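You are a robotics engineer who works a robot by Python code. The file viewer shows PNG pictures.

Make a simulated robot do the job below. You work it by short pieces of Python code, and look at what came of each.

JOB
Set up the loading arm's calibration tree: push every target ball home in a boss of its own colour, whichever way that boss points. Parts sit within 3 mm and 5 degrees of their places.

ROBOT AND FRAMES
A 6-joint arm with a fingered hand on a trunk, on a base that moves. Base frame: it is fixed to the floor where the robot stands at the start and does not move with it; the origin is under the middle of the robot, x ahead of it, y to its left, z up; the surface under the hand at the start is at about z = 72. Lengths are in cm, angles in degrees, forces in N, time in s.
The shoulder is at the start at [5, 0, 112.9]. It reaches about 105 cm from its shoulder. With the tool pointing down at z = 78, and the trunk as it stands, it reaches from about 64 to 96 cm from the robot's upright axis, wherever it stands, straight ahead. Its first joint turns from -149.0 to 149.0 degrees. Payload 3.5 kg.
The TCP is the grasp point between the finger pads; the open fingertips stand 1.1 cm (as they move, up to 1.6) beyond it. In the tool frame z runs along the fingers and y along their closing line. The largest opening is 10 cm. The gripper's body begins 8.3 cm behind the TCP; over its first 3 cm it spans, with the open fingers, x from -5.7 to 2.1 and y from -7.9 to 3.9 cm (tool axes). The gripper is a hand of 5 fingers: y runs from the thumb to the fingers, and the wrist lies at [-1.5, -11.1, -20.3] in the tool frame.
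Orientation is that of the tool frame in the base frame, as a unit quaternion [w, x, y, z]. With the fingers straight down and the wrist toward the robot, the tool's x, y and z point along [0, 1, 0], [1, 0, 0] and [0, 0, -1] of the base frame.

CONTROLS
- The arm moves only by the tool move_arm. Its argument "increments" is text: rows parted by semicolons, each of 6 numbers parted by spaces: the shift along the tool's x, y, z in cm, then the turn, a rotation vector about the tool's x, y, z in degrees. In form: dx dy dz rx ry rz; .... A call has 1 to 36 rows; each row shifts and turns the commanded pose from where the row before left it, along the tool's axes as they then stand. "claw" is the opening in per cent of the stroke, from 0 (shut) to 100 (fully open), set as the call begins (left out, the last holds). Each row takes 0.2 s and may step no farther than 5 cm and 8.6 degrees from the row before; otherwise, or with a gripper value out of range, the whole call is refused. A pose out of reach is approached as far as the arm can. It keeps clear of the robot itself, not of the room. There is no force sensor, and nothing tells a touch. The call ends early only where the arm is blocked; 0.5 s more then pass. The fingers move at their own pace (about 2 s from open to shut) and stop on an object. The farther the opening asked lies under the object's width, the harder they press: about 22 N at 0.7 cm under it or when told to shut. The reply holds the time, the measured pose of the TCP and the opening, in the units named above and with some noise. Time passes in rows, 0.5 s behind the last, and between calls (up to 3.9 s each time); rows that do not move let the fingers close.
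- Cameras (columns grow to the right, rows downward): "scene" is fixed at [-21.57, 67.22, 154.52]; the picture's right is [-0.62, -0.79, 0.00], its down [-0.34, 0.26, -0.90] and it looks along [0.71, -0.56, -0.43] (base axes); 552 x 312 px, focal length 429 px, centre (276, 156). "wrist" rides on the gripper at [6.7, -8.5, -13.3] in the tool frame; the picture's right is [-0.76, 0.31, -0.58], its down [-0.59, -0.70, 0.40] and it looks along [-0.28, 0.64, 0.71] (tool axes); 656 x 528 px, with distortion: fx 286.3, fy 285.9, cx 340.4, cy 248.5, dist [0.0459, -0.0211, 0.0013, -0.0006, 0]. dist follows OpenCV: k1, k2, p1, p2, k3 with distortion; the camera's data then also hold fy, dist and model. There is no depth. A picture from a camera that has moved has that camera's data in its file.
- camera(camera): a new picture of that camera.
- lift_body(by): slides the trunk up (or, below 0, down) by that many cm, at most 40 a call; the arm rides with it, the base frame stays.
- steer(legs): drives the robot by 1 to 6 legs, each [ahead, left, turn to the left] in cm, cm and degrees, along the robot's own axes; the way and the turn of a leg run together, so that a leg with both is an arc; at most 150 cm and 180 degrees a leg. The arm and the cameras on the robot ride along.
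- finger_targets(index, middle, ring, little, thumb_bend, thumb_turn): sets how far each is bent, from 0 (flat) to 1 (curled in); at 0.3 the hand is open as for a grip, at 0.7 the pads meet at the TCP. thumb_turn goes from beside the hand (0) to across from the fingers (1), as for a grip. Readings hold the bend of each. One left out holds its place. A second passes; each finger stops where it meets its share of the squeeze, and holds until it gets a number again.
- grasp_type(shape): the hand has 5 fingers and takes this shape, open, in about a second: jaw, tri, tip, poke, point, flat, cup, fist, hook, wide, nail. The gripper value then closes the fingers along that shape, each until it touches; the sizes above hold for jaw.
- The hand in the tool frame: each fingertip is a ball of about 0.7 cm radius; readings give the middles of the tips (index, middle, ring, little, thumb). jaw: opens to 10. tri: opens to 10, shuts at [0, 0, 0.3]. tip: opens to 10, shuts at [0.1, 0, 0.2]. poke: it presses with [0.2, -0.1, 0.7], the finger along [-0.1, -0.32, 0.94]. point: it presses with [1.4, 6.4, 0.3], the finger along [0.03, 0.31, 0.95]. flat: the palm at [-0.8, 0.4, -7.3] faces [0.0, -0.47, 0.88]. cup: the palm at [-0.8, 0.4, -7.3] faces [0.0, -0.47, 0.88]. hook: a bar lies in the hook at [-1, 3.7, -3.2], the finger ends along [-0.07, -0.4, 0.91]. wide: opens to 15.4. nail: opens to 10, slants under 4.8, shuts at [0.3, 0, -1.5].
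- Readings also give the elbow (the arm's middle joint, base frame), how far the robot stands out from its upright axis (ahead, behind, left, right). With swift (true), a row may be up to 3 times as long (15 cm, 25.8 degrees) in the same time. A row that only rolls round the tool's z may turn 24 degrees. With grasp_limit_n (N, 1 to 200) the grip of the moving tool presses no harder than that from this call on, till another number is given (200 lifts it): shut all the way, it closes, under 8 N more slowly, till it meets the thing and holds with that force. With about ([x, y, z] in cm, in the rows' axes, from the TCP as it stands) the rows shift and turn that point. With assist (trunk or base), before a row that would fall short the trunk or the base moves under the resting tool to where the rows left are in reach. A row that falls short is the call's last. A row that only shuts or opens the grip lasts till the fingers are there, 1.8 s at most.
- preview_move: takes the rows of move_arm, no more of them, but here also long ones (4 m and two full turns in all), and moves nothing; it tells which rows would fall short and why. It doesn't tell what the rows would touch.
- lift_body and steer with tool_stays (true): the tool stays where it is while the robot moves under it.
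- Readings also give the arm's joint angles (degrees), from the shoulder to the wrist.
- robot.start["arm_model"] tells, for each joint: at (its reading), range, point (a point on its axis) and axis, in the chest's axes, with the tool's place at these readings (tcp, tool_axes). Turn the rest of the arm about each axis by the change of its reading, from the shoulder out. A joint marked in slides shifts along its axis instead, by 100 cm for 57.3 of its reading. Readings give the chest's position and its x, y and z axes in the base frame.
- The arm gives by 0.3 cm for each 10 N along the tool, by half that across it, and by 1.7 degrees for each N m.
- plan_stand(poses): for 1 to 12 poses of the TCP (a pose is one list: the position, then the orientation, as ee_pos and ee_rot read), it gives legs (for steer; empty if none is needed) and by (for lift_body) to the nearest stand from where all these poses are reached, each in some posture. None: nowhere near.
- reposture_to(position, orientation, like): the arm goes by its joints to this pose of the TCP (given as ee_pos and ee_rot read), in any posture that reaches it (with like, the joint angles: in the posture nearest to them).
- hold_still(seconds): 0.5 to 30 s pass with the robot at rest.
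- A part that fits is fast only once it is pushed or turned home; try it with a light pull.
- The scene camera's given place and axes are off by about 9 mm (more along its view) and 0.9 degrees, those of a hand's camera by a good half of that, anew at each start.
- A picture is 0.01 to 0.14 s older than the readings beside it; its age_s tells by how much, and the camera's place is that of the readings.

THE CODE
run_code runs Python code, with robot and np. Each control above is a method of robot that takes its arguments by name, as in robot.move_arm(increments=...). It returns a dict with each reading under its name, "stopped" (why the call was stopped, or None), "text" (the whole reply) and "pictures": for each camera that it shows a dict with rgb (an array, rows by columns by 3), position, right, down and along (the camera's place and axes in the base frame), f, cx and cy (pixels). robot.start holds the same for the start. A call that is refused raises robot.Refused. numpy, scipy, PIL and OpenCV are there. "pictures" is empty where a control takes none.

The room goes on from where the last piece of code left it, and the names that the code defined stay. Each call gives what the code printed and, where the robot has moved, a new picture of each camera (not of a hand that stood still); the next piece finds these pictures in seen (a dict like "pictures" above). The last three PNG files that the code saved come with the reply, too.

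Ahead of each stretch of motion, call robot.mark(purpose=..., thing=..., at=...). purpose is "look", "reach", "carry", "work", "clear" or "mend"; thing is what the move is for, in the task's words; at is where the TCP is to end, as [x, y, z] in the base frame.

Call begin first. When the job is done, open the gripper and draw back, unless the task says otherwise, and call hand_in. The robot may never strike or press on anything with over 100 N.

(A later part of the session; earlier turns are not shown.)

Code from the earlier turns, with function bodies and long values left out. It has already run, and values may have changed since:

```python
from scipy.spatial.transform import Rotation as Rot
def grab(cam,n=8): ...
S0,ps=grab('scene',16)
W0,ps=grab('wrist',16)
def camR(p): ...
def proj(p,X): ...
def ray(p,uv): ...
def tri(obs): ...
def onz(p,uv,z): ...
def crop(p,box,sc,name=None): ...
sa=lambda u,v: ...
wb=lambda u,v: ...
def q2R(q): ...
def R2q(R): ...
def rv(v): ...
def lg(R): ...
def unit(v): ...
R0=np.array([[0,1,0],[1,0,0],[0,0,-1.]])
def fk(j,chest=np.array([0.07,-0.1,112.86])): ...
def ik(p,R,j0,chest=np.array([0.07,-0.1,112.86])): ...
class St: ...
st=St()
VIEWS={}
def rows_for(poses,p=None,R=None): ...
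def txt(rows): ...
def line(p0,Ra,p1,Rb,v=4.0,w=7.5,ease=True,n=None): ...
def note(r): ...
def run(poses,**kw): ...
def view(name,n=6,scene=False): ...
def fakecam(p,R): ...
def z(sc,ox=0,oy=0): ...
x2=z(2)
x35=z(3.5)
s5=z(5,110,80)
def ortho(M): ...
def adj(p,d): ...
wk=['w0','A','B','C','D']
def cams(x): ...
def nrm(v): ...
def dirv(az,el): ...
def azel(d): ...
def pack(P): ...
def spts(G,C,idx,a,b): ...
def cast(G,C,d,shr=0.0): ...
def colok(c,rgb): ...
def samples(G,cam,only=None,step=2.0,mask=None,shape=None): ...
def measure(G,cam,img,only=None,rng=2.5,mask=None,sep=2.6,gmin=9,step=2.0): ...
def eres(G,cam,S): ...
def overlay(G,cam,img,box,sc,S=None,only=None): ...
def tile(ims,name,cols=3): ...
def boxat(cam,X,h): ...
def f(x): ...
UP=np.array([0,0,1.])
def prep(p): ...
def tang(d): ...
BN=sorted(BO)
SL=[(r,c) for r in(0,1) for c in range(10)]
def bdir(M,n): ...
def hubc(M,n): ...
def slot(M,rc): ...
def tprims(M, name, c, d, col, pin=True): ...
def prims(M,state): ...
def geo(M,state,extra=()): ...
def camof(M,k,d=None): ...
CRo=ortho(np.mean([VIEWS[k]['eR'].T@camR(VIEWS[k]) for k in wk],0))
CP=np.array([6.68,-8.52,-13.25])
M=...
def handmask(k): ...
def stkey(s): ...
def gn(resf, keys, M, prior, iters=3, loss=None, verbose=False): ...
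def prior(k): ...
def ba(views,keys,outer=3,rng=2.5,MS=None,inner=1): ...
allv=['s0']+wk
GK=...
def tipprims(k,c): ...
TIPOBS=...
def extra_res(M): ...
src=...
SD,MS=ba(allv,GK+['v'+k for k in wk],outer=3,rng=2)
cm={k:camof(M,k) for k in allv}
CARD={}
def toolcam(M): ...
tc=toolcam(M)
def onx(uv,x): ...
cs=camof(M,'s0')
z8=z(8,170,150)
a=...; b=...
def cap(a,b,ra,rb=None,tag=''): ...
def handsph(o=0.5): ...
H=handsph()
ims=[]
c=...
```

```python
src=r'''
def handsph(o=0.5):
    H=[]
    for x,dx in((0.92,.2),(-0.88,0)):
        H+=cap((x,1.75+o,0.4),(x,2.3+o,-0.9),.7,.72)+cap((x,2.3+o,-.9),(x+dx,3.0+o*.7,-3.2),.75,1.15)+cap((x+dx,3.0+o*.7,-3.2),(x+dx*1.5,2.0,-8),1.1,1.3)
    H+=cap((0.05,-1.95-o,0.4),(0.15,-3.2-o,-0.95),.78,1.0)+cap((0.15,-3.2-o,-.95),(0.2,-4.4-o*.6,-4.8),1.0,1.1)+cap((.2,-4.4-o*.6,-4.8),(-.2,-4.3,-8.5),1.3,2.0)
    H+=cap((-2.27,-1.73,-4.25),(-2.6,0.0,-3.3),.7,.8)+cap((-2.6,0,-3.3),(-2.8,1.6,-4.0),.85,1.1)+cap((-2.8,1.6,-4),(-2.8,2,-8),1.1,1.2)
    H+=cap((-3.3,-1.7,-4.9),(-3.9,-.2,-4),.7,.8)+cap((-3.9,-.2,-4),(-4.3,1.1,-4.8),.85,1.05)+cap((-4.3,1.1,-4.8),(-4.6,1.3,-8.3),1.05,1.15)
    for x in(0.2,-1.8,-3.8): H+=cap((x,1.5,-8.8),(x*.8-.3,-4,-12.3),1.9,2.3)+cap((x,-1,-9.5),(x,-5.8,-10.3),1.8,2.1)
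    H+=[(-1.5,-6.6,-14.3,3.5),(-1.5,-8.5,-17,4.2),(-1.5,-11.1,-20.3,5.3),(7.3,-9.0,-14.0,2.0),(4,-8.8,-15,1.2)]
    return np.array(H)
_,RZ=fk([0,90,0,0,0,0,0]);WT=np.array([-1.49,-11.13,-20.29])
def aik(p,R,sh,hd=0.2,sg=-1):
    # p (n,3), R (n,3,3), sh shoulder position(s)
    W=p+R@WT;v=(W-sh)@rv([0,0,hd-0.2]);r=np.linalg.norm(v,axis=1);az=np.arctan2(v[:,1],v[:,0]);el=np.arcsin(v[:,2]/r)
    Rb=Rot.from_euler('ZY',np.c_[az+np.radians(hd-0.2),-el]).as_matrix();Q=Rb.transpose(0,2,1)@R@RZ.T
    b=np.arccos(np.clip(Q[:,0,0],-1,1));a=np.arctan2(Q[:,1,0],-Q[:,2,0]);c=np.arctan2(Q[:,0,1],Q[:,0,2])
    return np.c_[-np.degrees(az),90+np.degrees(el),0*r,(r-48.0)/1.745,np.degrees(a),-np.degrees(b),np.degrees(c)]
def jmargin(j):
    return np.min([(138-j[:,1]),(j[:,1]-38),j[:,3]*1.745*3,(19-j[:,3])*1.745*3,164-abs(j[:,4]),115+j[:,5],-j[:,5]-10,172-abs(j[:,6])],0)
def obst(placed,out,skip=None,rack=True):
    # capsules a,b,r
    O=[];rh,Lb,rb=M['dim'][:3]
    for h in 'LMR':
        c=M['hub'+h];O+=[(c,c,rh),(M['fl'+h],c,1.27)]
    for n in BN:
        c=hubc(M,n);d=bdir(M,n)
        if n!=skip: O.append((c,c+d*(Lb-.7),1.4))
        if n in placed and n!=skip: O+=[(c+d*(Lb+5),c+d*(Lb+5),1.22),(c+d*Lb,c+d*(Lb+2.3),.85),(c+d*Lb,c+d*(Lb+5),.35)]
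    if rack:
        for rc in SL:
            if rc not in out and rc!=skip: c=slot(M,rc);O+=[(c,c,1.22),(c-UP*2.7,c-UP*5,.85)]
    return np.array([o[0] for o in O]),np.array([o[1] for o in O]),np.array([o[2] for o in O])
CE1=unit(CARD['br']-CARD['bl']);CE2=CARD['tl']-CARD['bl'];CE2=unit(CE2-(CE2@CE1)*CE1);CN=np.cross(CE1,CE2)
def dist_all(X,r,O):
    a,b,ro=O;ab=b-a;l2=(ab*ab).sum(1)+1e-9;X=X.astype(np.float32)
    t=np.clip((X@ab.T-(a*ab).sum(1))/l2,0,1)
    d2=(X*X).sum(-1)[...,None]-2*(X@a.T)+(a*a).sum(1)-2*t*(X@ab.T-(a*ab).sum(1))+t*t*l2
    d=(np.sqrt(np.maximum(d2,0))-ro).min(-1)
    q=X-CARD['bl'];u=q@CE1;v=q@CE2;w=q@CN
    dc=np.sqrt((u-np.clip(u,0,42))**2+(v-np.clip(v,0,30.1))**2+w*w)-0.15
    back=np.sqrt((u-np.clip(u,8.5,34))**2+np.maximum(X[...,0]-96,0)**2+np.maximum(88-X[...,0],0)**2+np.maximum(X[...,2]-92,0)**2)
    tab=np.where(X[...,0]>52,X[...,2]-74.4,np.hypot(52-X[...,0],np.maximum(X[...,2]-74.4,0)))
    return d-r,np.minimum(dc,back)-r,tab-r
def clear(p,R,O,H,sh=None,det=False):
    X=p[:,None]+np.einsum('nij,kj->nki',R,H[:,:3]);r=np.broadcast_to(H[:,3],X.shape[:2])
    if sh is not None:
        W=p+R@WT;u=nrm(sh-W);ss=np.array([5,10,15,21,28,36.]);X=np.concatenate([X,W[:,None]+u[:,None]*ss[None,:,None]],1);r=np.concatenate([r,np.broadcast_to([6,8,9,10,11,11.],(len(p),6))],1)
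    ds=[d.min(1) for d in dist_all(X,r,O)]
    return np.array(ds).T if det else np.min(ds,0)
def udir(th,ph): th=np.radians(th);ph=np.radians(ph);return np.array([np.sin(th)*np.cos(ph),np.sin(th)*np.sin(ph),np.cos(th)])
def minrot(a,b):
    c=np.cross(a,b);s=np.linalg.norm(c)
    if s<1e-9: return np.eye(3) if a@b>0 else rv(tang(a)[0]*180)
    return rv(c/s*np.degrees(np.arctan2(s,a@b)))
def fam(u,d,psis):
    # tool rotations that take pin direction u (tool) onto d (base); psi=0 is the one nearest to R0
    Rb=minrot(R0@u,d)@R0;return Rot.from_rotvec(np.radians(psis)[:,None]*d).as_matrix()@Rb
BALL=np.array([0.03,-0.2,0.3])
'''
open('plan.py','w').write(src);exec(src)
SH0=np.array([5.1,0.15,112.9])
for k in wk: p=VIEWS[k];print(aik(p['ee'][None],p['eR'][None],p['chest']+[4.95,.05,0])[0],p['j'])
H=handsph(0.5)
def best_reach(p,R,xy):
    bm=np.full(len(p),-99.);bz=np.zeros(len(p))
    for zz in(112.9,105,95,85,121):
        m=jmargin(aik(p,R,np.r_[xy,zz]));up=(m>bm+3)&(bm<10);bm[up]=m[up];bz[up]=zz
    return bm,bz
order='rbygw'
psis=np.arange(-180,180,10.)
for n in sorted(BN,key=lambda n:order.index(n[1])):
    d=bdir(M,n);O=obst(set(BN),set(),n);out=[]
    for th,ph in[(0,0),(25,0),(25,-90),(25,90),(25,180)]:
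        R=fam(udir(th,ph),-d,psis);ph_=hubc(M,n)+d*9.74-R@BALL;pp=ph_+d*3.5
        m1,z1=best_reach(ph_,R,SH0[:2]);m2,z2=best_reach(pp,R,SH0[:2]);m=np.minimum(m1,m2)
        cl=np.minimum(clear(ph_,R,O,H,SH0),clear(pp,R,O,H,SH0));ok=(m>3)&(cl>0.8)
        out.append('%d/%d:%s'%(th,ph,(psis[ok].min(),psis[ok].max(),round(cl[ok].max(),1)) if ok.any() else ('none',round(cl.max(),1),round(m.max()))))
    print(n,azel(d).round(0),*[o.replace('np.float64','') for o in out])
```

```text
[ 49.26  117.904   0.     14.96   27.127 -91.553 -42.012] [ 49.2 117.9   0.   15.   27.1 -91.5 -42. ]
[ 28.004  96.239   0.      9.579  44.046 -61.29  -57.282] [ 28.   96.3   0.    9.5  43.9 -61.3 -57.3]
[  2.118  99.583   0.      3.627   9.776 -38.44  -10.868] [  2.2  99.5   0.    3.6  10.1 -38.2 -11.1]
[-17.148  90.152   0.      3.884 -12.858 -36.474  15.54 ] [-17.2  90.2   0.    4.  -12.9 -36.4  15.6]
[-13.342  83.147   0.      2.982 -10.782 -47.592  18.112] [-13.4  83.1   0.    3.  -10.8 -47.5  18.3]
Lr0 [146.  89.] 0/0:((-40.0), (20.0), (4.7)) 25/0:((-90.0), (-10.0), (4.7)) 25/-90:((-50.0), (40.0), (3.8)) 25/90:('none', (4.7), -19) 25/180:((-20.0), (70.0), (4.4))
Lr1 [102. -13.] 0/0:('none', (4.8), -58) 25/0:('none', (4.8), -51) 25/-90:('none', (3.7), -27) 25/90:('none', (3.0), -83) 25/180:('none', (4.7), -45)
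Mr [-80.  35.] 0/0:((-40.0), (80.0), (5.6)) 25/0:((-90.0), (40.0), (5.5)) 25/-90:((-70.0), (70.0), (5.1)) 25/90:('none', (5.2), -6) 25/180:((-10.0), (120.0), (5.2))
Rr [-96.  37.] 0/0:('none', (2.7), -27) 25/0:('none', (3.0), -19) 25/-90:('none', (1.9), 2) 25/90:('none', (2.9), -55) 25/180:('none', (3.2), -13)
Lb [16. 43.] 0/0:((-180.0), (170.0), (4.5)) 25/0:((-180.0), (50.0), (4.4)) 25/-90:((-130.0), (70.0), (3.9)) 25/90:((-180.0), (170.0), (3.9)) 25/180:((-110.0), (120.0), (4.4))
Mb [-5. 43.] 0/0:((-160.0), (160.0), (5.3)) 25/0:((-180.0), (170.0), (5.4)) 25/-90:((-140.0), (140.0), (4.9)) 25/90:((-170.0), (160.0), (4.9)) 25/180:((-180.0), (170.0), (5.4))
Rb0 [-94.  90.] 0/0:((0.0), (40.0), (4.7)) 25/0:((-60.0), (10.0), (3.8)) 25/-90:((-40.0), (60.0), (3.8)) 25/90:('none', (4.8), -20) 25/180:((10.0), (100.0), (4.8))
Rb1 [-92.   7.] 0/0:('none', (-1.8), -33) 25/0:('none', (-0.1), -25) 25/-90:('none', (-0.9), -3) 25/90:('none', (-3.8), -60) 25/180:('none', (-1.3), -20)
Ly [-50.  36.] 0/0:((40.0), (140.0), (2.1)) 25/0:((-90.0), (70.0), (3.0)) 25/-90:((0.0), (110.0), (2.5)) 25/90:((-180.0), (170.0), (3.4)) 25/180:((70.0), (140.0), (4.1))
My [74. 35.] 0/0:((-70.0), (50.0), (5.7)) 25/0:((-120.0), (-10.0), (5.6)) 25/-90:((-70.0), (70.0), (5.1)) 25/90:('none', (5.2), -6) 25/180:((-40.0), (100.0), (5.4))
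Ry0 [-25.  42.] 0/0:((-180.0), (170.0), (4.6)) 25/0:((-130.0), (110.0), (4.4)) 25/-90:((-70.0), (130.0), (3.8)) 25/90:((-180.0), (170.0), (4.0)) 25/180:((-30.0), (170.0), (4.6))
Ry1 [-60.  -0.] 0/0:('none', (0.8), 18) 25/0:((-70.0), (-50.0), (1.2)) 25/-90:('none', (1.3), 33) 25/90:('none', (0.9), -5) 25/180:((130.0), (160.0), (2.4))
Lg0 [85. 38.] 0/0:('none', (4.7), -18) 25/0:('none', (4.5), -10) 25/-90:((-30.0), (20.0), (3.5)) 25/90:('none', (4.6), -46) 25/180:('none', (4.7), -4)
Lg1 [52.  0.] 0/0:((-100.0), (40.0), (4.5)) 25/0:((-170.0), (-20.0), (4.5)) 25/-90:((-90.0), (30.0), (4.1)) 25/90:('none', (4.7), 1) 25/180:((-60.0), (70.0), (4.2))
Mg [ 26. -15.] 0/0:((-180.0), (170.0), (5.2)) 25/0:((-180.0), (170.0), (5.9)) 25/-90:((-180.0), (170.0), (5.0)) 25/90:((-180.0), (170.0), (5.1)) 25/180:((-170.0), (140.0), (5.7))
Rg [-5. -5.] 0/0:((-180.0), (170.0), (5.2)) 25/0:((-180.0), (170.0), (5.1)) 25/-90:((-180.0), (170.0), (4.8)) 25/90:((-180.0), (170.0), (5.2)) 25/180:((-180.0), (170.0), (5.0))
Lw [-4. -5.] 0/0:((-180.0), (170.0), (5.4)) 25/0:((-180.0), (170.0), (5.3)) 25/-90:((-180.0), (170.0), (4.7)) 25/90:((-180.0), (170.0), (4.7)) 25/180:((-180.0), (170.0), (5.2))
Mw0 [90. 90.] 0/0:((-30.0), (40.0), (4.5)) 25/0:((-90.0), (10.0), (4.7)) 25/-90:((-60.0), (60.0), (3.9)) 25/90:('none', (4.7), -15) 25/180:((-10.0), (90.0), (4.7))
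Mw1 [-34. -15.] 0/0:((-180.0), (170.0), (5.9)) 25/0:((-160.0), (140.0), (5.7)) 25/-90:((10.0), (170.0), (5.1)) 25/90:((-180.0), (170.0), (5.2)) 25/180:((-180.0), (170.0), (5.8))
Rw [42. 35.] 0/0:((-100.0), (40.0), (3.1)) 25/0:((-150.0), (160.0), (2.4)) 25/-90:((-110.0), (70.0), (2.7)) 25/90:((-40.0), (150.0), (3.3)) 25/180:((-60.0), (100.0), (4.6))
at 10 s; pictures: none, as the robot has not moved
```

```python
def selfclear(u,H,ball=BALL):
    a=np.array([ball+u*1.3,ball+u*2.9]);b=np.array([ball+u*2.4,ball+u*5]);ro=np.array([.3,.85]);X=H[:,:3];ab=b-a
    t=np.clip(((X[:,None]-a)*ab).sum(2)/(ab*ab).sum(1),0,1);return (np.linalg.norm(X[:,None]-a-t[...,None]*ab,axis=2)-ro-H[:,3:4]).min()
def search(n,placed,sh,ths,phs,pre=2.6,top=12,H=handsph(0.35)):
    d=bdir(M,n);O=obst(placed,set(),None);O=obst(placed-{n},set(),None);res=[]
    for th in ths:
        for ph in (phs if th else [0]):
            u=udir(th,ph);sc=selfclear(u,H)
            if sc<0.1: continue
            R=fam(u,-d,psis);p=hubc(M,n)+d*9.74-R@BALL;pp=p+d*pre
            c=np.minimum(clear(p,R,O,H,sh,True),clear(pp,R,O,H,sh,True));j=aik(pp,R,sh);m=np.minimum(jmargin(j),jmargin(aik(p,R,sh)))
            for i in range(len(psis)): res.append((c[i].min(),th,ph,psis[i],m[i],*c[i],sc,*j[i]))
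    return np.array(res)
shR=np.array([15,-20,108.])
for placed in({'Rr'},set()):
    r_=search('Rb1',placed,shR,range(20,91,10),range(-180,180,15));r_=r_[np.argsort(-r_[:,0])]
    print(placed)
    for th in range(20,91,10):
        q=r_[r_[:,1]==th][:4];print(np.round(q,1))
```

```text
{'Rr'}
[[  -0.6   20.   -15.   100.   -27.5    0.6   -0.6   15.3    1.2   16.5   89.6    0.    24.3   35.1 -126.3   72.9]
 [  -0.6   20.     0.   100.   -26.5    0.8   -0.6   15.1    1.3   17.4   88.8    0.    24.1   39.6 -125.1   70.6]
 [  -0.8   20.   -15.    90.   -21.6    0.4   -0.8   15.6    1.2   16.9   90.4    0.    23.1   34.2 -120.1   65.6]
 [  -0.9   20.   -30.   100.   -27.8    0.5   -0.9   15.6    1.1   15.8   90.3    0.    24.3   31.1 -127.1   75.8]]
[[   0.4   30.     0.    90.   -29.5    0.6    0.4   15.3    1.3   16.2   89.5    0.    24.6   34.5 -125.1   55.3]
 [   0.4   30.     0.    80.   -23.6    0.6    0.4   15.7    1.3   16.5   90.4    0.    23.5   33.8 -118.8   48.2]
 [   0.2   30.   -15.    90.   -29.8    0.2    0.3   15.6    1.2   15.1   90.4    0.    24.7   28.3 -126.    58.8]
 [   0.1   30.   -15.    80.   -23.1    0.1    0.3   16.     1.2   15.5   91.4    0.    23.4   27.9 -119.1   52.6]]
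[[   0.8   40.     0.    60.   -16.3    0.8    0.8   16.6    1.3   15.5   92.4    0.    22.1   28.6 -109.7   28.5]
 [   0.7   40.    15.    70.   -25.2    1.1    0.7   15.8    1.3   16.4   90.2    0.    23.8   35.6 -117.2   29.4]
 [   0.5   40.     0.    70.   -23.7    0.5    1.3   16.1    1.3   15.1   91.6    0.    23.5   27.9 -116.7   34.4]
 [   0.4   40.     0.    80.   -30.6    0.4    1.    15.7    1.3   14.8   90.6    0.    24.8   28.1 -123.5   40.5]]
[[   1.    50.    15.    70.   -30.9    1.     1.1   15.9    1.2   14.6   90.6    0.    24.9   29.8 -121.    21.1]
 [   0.8   50.     0.    50.   -12.4    0.9    0.8   16.8    1.3   14.    93.8    0.    21.4   22.7 -105.1   17. ]
 [   0.6   50.     0.    60.   -21.1    0.6    1.3   16.7    1.3   13.5   93.     0.    23.    21.5 -112.7   21.9]
 [   0.6   50.    15.    60.   -24.     1.3    0.6   16.5    1.2   14.9   91.7    0.    23.6   29.8 -114.4   15. ]]
[[   1.    60.     0.    40.    -5.5    1.     1.1   17.1    1.4   12.3   95.3    0.    20.1   16.8  -98.7    7.1]
 [   0.9   60.    15.    60.   -27.9    1.1    0.9   16.7    1.1   13.    92.3    0.    24.3   22.9 -116.8    7.2]
 [   0.9   60.    15.    70.   -35.4    0.9    1.4   16.     1.1   12.7   91.     0.    25.8   23.  -124.    12.4]
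 [   0.7   60.   150.  -150.     0.2    1.1    0.7   17.2    0.6   15.4   94.6    0.    16.4   34.5 -101.6  170.3]]
[[   1.    70.     0.    30.     4.1    1.1    1.    17.5    1.3   10.5   96.4    0.    18.2   10.9  -90.5   -0.7]
 [   0.9   70.    15.    50.   -21.4    1.     0.9   16.9    1.    11.2   94.1    0.    23.1   16.1 -110.5   -4.8]
 [   0.8   70.    15.    60.   -30.4    0.8    1.3   16.7    1.    10.9   92.8    0.    24.8   15.4 -118.3   -0.8]
 [   0.7   70.   150.  -130.    -7.3    0.7    0.8   17.2    0.4   13.3   95.7    0.    15.4   27.9  -96.9  177.7]]
[[   1.1   80.    15.    20.    10.5    1.6    1.1   17.9    0.9   10.3   96.7    0.    17.    13.5  -84.8  -20.8]
 [   1.    80.    15.    30.    -0.7    1.2    1.    17.6    0.9    9.7   96.4    0.    19.1   11.2  -93.6  -17.4]
 [   0.9   80.    30.    60.   -35.5    1.3    0.9   16.7    0.3   10.2   92.1    0.    25.8   16.8 -122.2  -16.9]
 [   0.8   80.    15.    40.   -11.6    0.8    1.1   17.2    0.9    9.3   95.7    0.    21.2    9.6 -102.3  -14.3]]
[[   1.4   90.    15.    20.    12.8    1.4    1.4   18.     0.9    7.7   97.1    0.    16.6    5.   -82.9  -23.5]
 [   1.1   90.   165.  -140.     4.3    1.1    1.2   15.1    0.9    8.9   88.2    0.     5.9   20.5  -40.1  164.1]
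 [   1.    90.   165.  -150.    17.3    1.     1.    14.5    0.9    9.7   84.5    0.     5.1   33.9  -29.   150.1]
 [   1.    90.     0.    20.    17.2    1.     1.4   18.     1.3    5.7   97.2    0.    15.7   -4.1  -79.6   -8.2]]
set()
[[  -0.6   20.   -15.   100.   -27.5    3.6   -0.6   15.3    1.2   16.5   89.6    0.    24.3   35.1 -126.3   72.9]
 [  -0.6   20.     0.   100.   -26.5    3.7   -0.6   15.1    1.3   17.4   88.8    0.    24.1   39.6 -125.1   70.6]
 [  -0.8   20.   -15.    90.   -21.6    3.6   -0.8   15.6    1.2   16.9   90.4    0.    23.1   34.2 -120.1   65.6]
 [  -0.9   20.   -30.   100.   -27.8    3.4   -0.9   15.6    1.1   15.8   90.3    0.    24.3   31.1 -127.1   75.8]]
[[   0.4   30.     0.    90.   -29.5    3.6    0.4   15.3    1.3   16.2   89.5    0.    24.6   34.5 -125.1   55.3]
 [   0.4   30.     0.    80.   -23.6    3.6    0.4   15.7    1.3   16.5   90.4    0.    23.5   33.8 -118.8   48.2]
 [   0.3   30.   -15.    80.   -23.1    3.5    0.3   16.     1.2   15.5   91.4    0.    23.4   27.9 -119.1   52.6]
 [   0.3   30.   -15.    90.   -29.8    3.5    0.3   15.6    1.2   15.1   90.4    0.    24.7   28.3 -126.    58.8]]
[[   1.3   40.     0.    70.   -23.7    3.5    1.3   16.1    1.3   15.1   91.6    0.    23.5   27.9 -116.7   34.4]
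 [   1.    40.   -15.    80.   -29.9    3.5    1.    16.     1.1   13.5   91.6    0.    24.7   20.8 -123.8   45.4]
 [   1.    40.     0.    80.   -30.6    3.5    1.    15.7    1.3   14.8   90.6    0.    24.8   28.1 -123.5   40.5]
 [   0.8   40.     0.    60.   -16.3    3.5    0.8   16.6    1.3   15.5   92.4    0.    22.1   28.6 -109.7   28.5]]
[[   1.7   50.     0.    70.   -29.1    3.4    1.7   16.3    1.3   13.2   92.     0.    24.6   21.1 -120.2   26.7]
 [   1.7   50.   -15.    80.   -35.5    3.4    1.7   16.     1.1   11.5   91.6    0.    25.8   12.9 -127.5   37.3]
 [   1.4   50.   -15.    70.   -27.4    3.4    1.4   16.7    1.1   11.7   93.     0.    24.2   13.2 -119.7   33.5]
 [   1.3   50.     0.    60.   -21.1    3.4    1.3   16.7    1.3   13.5   93.     0.    23.    21.5 -112.7   21.9]]
[[   2.1   60.   -15.    70.   -31.5    3.4    2.1   16.7    1.1    9.5   93.     0.    25.     5.  -122.1   25.8]
 [   2.1   60.     0.    70.   -33.2    3.3    2.1   16.4    1.4   11.1   92.2    0.    25.3   13.6 -122.7   18.5]
 [   2.    60.   -15.    80.   -39.8    3.4    2.    16.     1.1    9.3   91.5    0.    26.6    4.4 -130.2   28.1]
 [   1.9   60.   135.   -90.   -16.6    1.9    1.9   18.5    0.1   15.    92.7    0.    22.2   43.1 -122.1 -150.3]]
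[[   2.7   70.   -15.    70.   -34.3    3.3    2.7   16.6    1.1    7.3   92.9    0.    25.6   -3.5 -123.6   17.5]
 [   2.4   70.   -30.    80.   -42.     2.8    2.4   16.2    0.8    5.6   91.4    0.    27.   -13.9 -132.    25.1]
 [   2.3   70.     0.    70.   -36.     3.2    2.3   16.5    1.3    9.    92.4    0.    25.9    5.6 -124.3    9.9]
 [   2.3   70.   -15.    60.   -24.8    3.3    2.3   16.9    1.1    7.5   94.4    0.    23.7   -2.3 -115.2   16.6]]
[[   3.2   80.   -15.    70.   -35.8    3.3    3.2   16.5    1.1    5.1   92.7    0.    25.8  -12.1 -124.     8.9]
 [   2.9   80.   -15.    60.   -26.2    3.3    2.9   16.8    1.1    5.1   94.2    0.    24.   -10.5 -115.7    9.5]
 [   2.5   80.     0.    70.   -37.5    3.2    2.5   16.5    1.3    6.8   92.4    0.    26.2   -2.6 -124.9    1. ]
 [   2.5   80.   -30.    70.   -35.     2.5    2.9   16.7    0.7    3.4   92.5    0.    25.7  -21.1 -124.2   17.5]]
[[   3.1   90.   -15.    60.   -26.5    3.1    3.1   16.8    1.1    2.9   93.8    0.    24.1  -18.6 -115.2    2.3]
 [   3.1   90.   -15.    70.   -35.9    3.1    3.2   16.4    1.1    2.9   92.2    0.    25.9  -20.4 -123.4    0.3]
 [   3.    90.   -15.    50.   -16.     3.2    3.    17.     1.1    2.9   95.2    0.    22.   -17.1 -106.7    3.9]
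 [   2.7   90.     0.    70.   -37.6    3.2    2.7   16.3    1.3    4.6   92.3    0.    26.2  -10.8 -124.4   -7.9]]
at 10 s; pictures: none, as the robot has not moved
```

```python
src=r'''
def lerp(a,b,t): return (a[0]+(b[0]-a[0])*t,a[1]@rv(lg(a[1].T@b[1])*t))
def plen(a,b): return max(np.linalg.norm(a[0]-b[0]),np.linalg.norm(lg(a[1].T@b[1]))*0.55,1e-6)
def dense(wps,start=None):
    # wps: (p,R,v of the segment that leads there [cm/row], blend radius there)
    P=[(st.p,st.R) if start is None else start]+[(np.array(w[0],float),w[1]) for w in wps];V=[w[2] for w in wps];B=[0]+[w[3] for w in wps[:-1]]+[0]
    Ls=[plen(P[i],P[i+1]) for i in range(len(wps))];out=[(*P[0],V[0])]
    bi=[0]*len(P);bo=[0]*len(P)
    for i in range(1,len(P)-1):
        b=B[i] if isinstance(B[i],tuple) else (B[i],B[i])
        bi[i]=min(b[0]/Ls[i-1],0.5 if i>1 else 0.95);bo[i]=min(b[1]/Ls[i],0.5 if i<len(P)-2 else 0.95)
    for i in range(len(wps)):
        t0,t1=bo[i],1-bi[i+1];n=max(1,int((t1-t0)*Ls[i]/0.25))
        for t in np.linspace(t0,t1,n+1)[1:]: out.append((*lerp(P[i],P[i+1],t),V[i]))
        if bi[i+1]>0:
            a=lerp(P[i],P[i+1],t1);c=lerp(P[i+1],P[i+2],bo[i+1]);n=max(4,int((bi[i+1]*Ls[i]+bo[i+1]*Ls[i+1])/0.25))
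            for t in np.linspace(0,1,n+1)[1:]: out.append((*lerp(lerp(a,P[i+1],t),lerp(P[i+1],c,t),t),V[i]*(1-t)+V[i+1]*t))
    return out
def traj(wps,start=None,acc=1.6):
    D=dense(wps,start);ds=np.array([plen(D[i],D[i+1]) for i in range(len(D)-1)]);v=np.array([d[2] for d in D],float);v[0]=min(v[0],.5);v[-1]=min(v[-1],.4)
    for i in range(len(ds)): v[i+1]=min(v[i+1],np.sqrt(v[i]**2+2*acc*ds[i]))
    for i in range(len(ds)-1,-1,-1): v[i]=min(v[i],np.sqrt(v[i+1]**2+2*acc*ds[i]))
    T=np.r_[0,np.cumsum(2*ds/(v[1:]+v[:-1]))];n=max(1,int(np.ceil(T[-1]-0.02)));out=[]
    for t in np.arange(1,n+1)*T[-1]/n:
        i=min(np.searchsorted(T,t)-1,len(ds)-1);out.append(lerp(D[i],D[i+1],(t-T[i])/(T[i+1]-T[i])))
    return out
def shoulder():
    r=st.last;return np.array(r['chest position'])+np.array(r['chest axes'][0])*4.95+np.array(r['chest axes'][1])*0.05
def check(poses,skip=None,held=None,o=0.4,sh=None,hd=None,verbose=True,placed=None,out=None):
    sh=shoulder() if sh is None else sh;hd=st.last['robot x, y, heading'][2] if hd is None else hd
    Q=[];prev=poses[0]
    for q in poses: Q+=[lerp(prev,q,.5),q];prev=q
    p=np.array([q[0] for q in Q]);R=np.array([q[1] for q in Q]);O=obst(STATE['in'] if placed is None else placed,STATE['out'] if out is None else out,skip)
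    c=clear(p,R,O,handsph(o),sh,True);j=aik(p,R,sh,hd);m=jmargin(j);ch=np.array([9.])
    if held is not None:
        b,u=held;Hh=np.array([(*b,1.22),(*(b+u*3),.85),(*(b+u*4.4),.85),(*(b+u*5.5),.35),(*(b+u*6.3),.35)]);X=p[:,None]+np.einsum('nij,kj->nki',R,Hh[:,:3]);ch=np.min([d.min(1) for d in dist_all(X,Hh[:,3],O)[:2]],0)
    if verbose: print('rows',len(poses),'clear',c.min(0).round(2),'@',c.argmin(0)//2,'held',ch.min().round(2),'@',ch.argmin()//2,'jm',m.min().round(1),'@',m.argmin()//2,'dj',np.abs(np.diff(j[1::2],axis=0)).max(0).round(0) if len(poses)>1 else '','end',j[-1].round(0))
    return c.min(),ch.min(),m.min()
def snap(name,n=6,scene=True):
    p=view(name,n,scene);p['state']={a:set(b) for a,b in STATE.items()};M['v'+name]=np.zeros(6)
    if scene: VIEWS[name+'_s']['state']=p['state']
    return p
def locate(k,rngs=(4,2.5,2),keys=None):
    for r in rngs: SD,MS=ba([k],['v'+k] if keys is None else keys,outer=1,rng=r,quiet=r!=rngs[-1])
    c=camof(M,k);p=VIEWS[k];print('v',M['v'+k],'sd',SD['v'+k],'true-cmd',c['tp']-p['cp'],lg(c['tR']@p['cR'].T))
    return c,MS[k]
'''
open('motion.py','w').write(src);exec(src)
src=open('ba.py').read().replace("MS=None,inner=1):","MS=None,inner=1,quiet=False):").replace("r=resf(M,None);print({","r=resf(M,None)\n    if not quiet: print({");open('ba.py','w').write(src);exec(src)
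STATE={'in':set(),'out':set()}
BALL=np.array([0.05,-0.05,0.27])
Rg=rv([0,0,4.3])@R0;b=slot(M,(0,2))+M['b_0_2'];pg=b-Rg@BALL;print(pg)
tr=traj([(pg+[0,0,5.5],Rg,3,3),(pg+[0,0,3],Rg,2,0)]);check(tr);check(traj([(pg,Rg,1.5,0)],tr[-1]),skip=(0,2),o=0.35)
robot.mark(purpose='reach',thing='red target ball',at=pg.tolist())
r=run(tr,claw=33);print(r['fingertips'])
snap('E');c,S_=locate('E')
print('ball in tool',c['tR'].T@(b-c['tp']))
overlay(geo(M,STATE,tipprims('E',c)),c,VIEWS['E']['rgb'],(180,220,420,420),6,S_).save('a.png')
```

```text
[62.814 14.108 79.538]
rows 4 clear [ 1.68 43.89  6.96] @ [3 0 3] held 9.0 @ 0 jm 3.2 @ 2 dj [0. 2. 0. 1. 1. 2. 2.] end [-14.  78.   0.   1.  -9. -42.  14.]
rows 3 clear [ 0.25 44.2   3.96] @ [2 2 2] held 9.0 @ 0 jm 4.0 @ 0 dj [0. 1. 0. 0. 0. 1. 0.] end [-14.  75.   0.   1.  -9. -39.  15.]
t 11.7 pos [62.8, 14.18, 82.52] err [-0.014  0.072 -0.018] rot err [ 0.17 -0.32  0.17] gap 3.42 j [-14.2, 78.3, 0.0, 0.7, -9.2, -42.2, 14.8] chest [0.17, 0.13, 112.86] STOP: None
[[0.87, 2.34, 0.37], [-0.83, 2.39, 0.26], [-2.31, -1.71, -4.11], [-3.31, -1.69, -4.89], [-0.09, -2.3, 0.34]]
{'E': (1099, 0.35), 'x': (11, 0.58)}
v [-0.037  0.019 -0.119 -0.016  0.072 -0.067] sd [0.004 0.005 0.009 0.031 0.023 0.012] true-cmd [0.009 0.037 0.102] [-0.257  0.14  -0.099]
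ball in tool [ 0.028 -0.052  3.372]
at 12 s; pictures: scene, wrist, a.png
```

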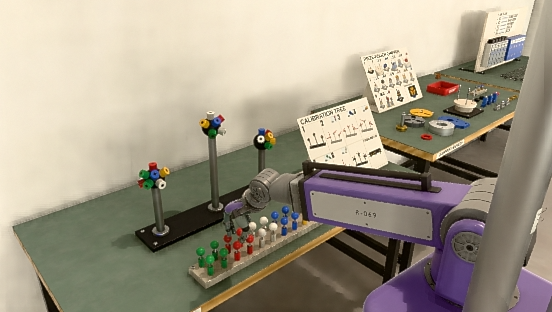

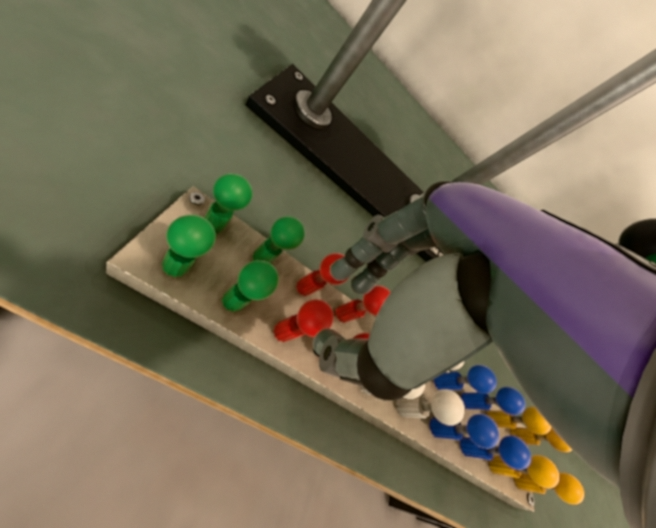

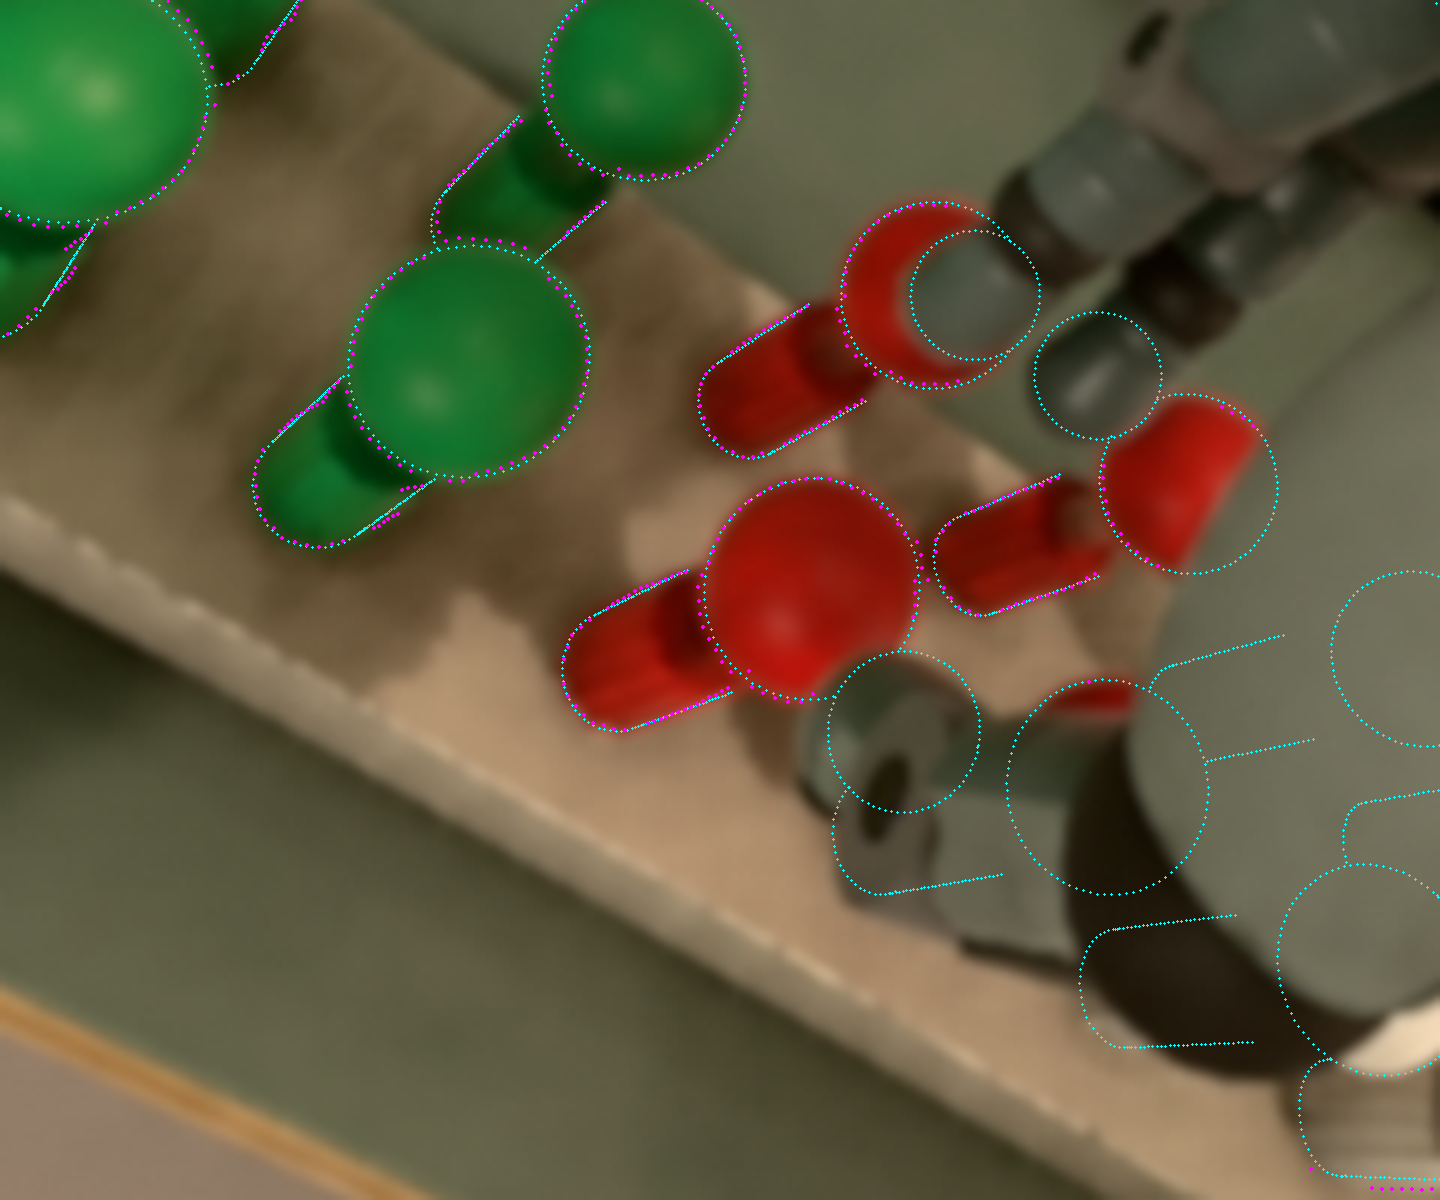

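```python
BALL=np.array([0.02,0.03,0.3])
dlt=c['tR']@(c['tR'].T@(b-c['tp'])-BALL);print(dlt)
r=run(traj([(st.p+dlt,st.R,1.5,0)]));print(r['fingertips'])
r=robot.move_arm(increments='0 0 0 0 0 0',claw=0);note(r);print(r['fingertips'],r['bend'])
snap('F');
def hm_extra(k):
    return None
c,S_=locate('F')
print('ball in tool',c['tR'].T@(b-c['tp']))
overlay(geo(M,STATE,tipprims('F',c)),c,VIEWS['F']['rgb'],(230,230,410,400),7,S_).save('a.png')
```

```text
[-0.09  -0.012 -3.071]
t 12.7 pos [62.76, 14.05, 79.48] err [ 0.037 -0.046  0.014] rot err [ 0.17 -0.32  0.17] gap 3.43 j [-14.1, 74.8, 0.0, 1.1, -9.8, -38.7, 15.6] chest [0.17, 0.13, 112.86] STOP: None
[[0.87, 2.34, 0.37], [-0.83, 2.39, 0.26], [-2.31, -1.71, -4.11], [-3.31, -1.69, -4.89], [-0.09, -2.3, 0.34]]
t 14.1 pos [62.76, 14.05, 79.51] err [ 0.037 -0.046  0.044] rot err [ 0.01 -0.32  0.25] gap 2.07 j [-14.1, 74.9, 0.0, 1.1, -9.9, -38.8, 15.6] chest [0.17, 0.13, 112.86] STOP: None
[[0.92, 1.68, 0.31], [-0.89, 1.63, 0.25], [-2.25, -1.69, -4.29], [-3.32, -1.61, -5.08], [-0.08, -1.62, 0.24]] [0.64, 0.63, 0.95, 0.97, 0.62, 1.0]
{'F': (968, 0.36), 'x': (11, 0.58)}
v [ 0.038 -0.062 -0.086  0.154  0.058 -0.143] sd [0.003 0.005 0.008 0.029 0.023 0.013] true-cmd [-0.028 -0.012  0.129] [-0.277  0.146 -0.107]
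ball in tool [0.067 0.071 0.327]
at 14 s; pictures: scene, wrist, a.png
```

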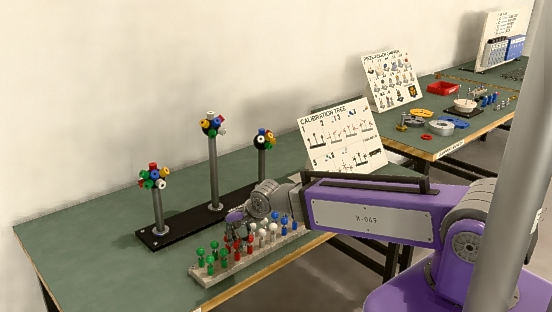

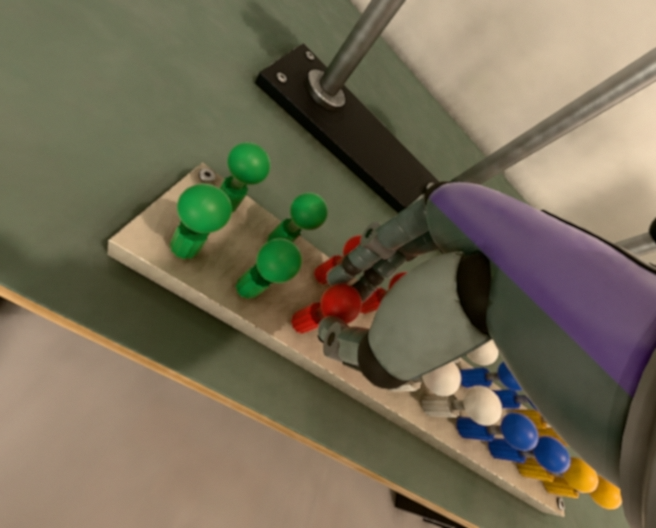

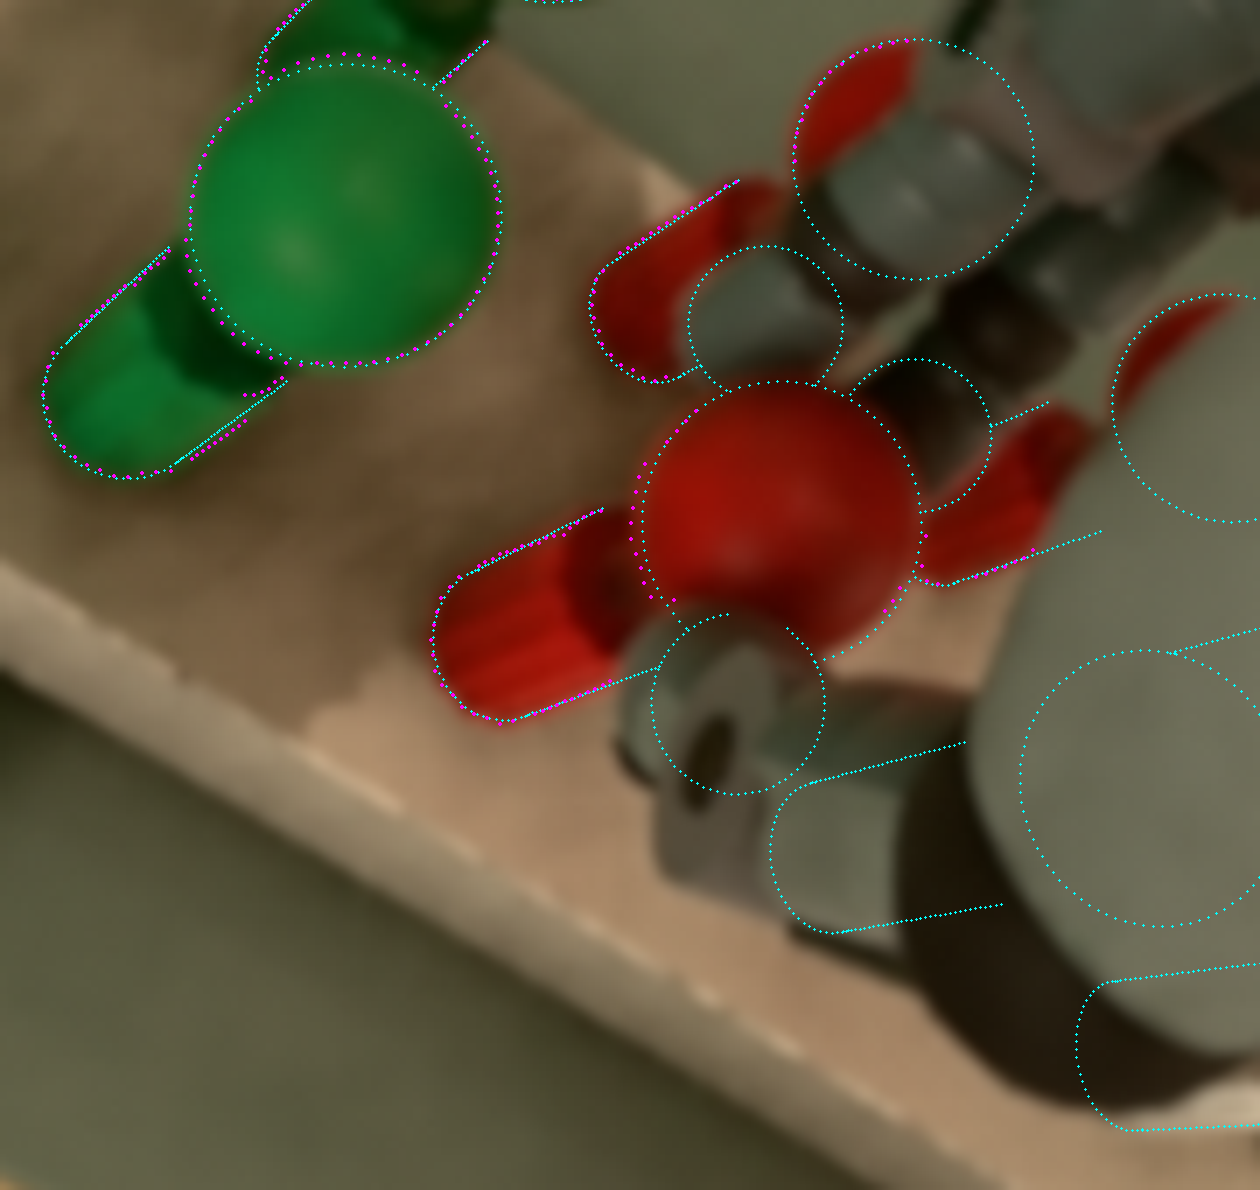

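```python
p0=st.p.copy();n='Lr0';d=bdir(M,n);print(d)
Rt=rv([0,0,10])@R0
pm=np.array([76,20.5,103.])
tr=traj([(p0+[0,0,2.2],st.R,1.2,0),(p0+[0.3,0,12],st.R,3.5,(4,6)),(pm,rv([0,0,8])@R0,4.2,0)])
check(tr,skip=(0,2),held=(BALL,UP),o=0)
robot.mark(purpose='carry',thing='red target ball',at=(hubc(M,n)+d*10.04).tolist())
r=run(tr);print(r['fingertips']);STATE['out'].add((0,2))
snap('G',10);c,S_=locate('G')
a=overlay(geo(M,STATE,tprims(M,'held',c['tp']+c['tR']@BALL,c['tR']@UP,'r')),c,VIEWS['G']['rgb'],(265,255,375,365),8)
b_=crop(VIEWS['G'],(265,255,375,365),8)
cs=camof(M,'s0');bx=boxat(cs,c['tp']-[0,0,3],22)
c_=overlay(geo(M,STATE,tprims(M,'held',c['tp']+c['tR']@BALL,c['tR']@UP,'r')),cs,VIEWS['G_s']['rgb'],bx,20);d_=crop(VIEWS['G_s'],bx,20)
tile([a,b_,c_,d_],'a.png',2)
```

```text
[0.017 0.011 1.   ]
rows 11 clear [ 0.99 44.36  4.88] @ [0 0 0] held 2.04 @ 0 jm 1.7 @ 3 dj [0. 4. 0. 2. 1. 4. 1.] end [-16.  99.   0.   9.  -5. -63.   9.]
t 16.8 pos [76.01, 20.61, 102.94] err [ 0.01  0.11 -0.06] rot err [0.32 0.02 0.3 ] gap 1.73 j [-16.2, 99.5, 0.0, 8.9, -5.7, -63.2, 9.3] chest [0.04, 0.13, 112.81] STOP: None
[[0.89, 1.63, 0.32], [-0.89, 1.63, 0.25], [-2.25, -1.89, -5.48], [-3.17, -1.76, -6.27], [0.08, -1.5, 0.25]]
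{'G': (765, 0.35), 'x': (11, 0.58)}
v [ 0.002  0.029 -0.08   0.051 -0.104 -0.116] sd [0.008 0.018 0.009 0.041 0.022 0.016] true-cmd [0.039 0.116 0.02 ] [-0.133  0.36  -0.18 ]
at 17 s; pictures: scene, wrist, a.png
```

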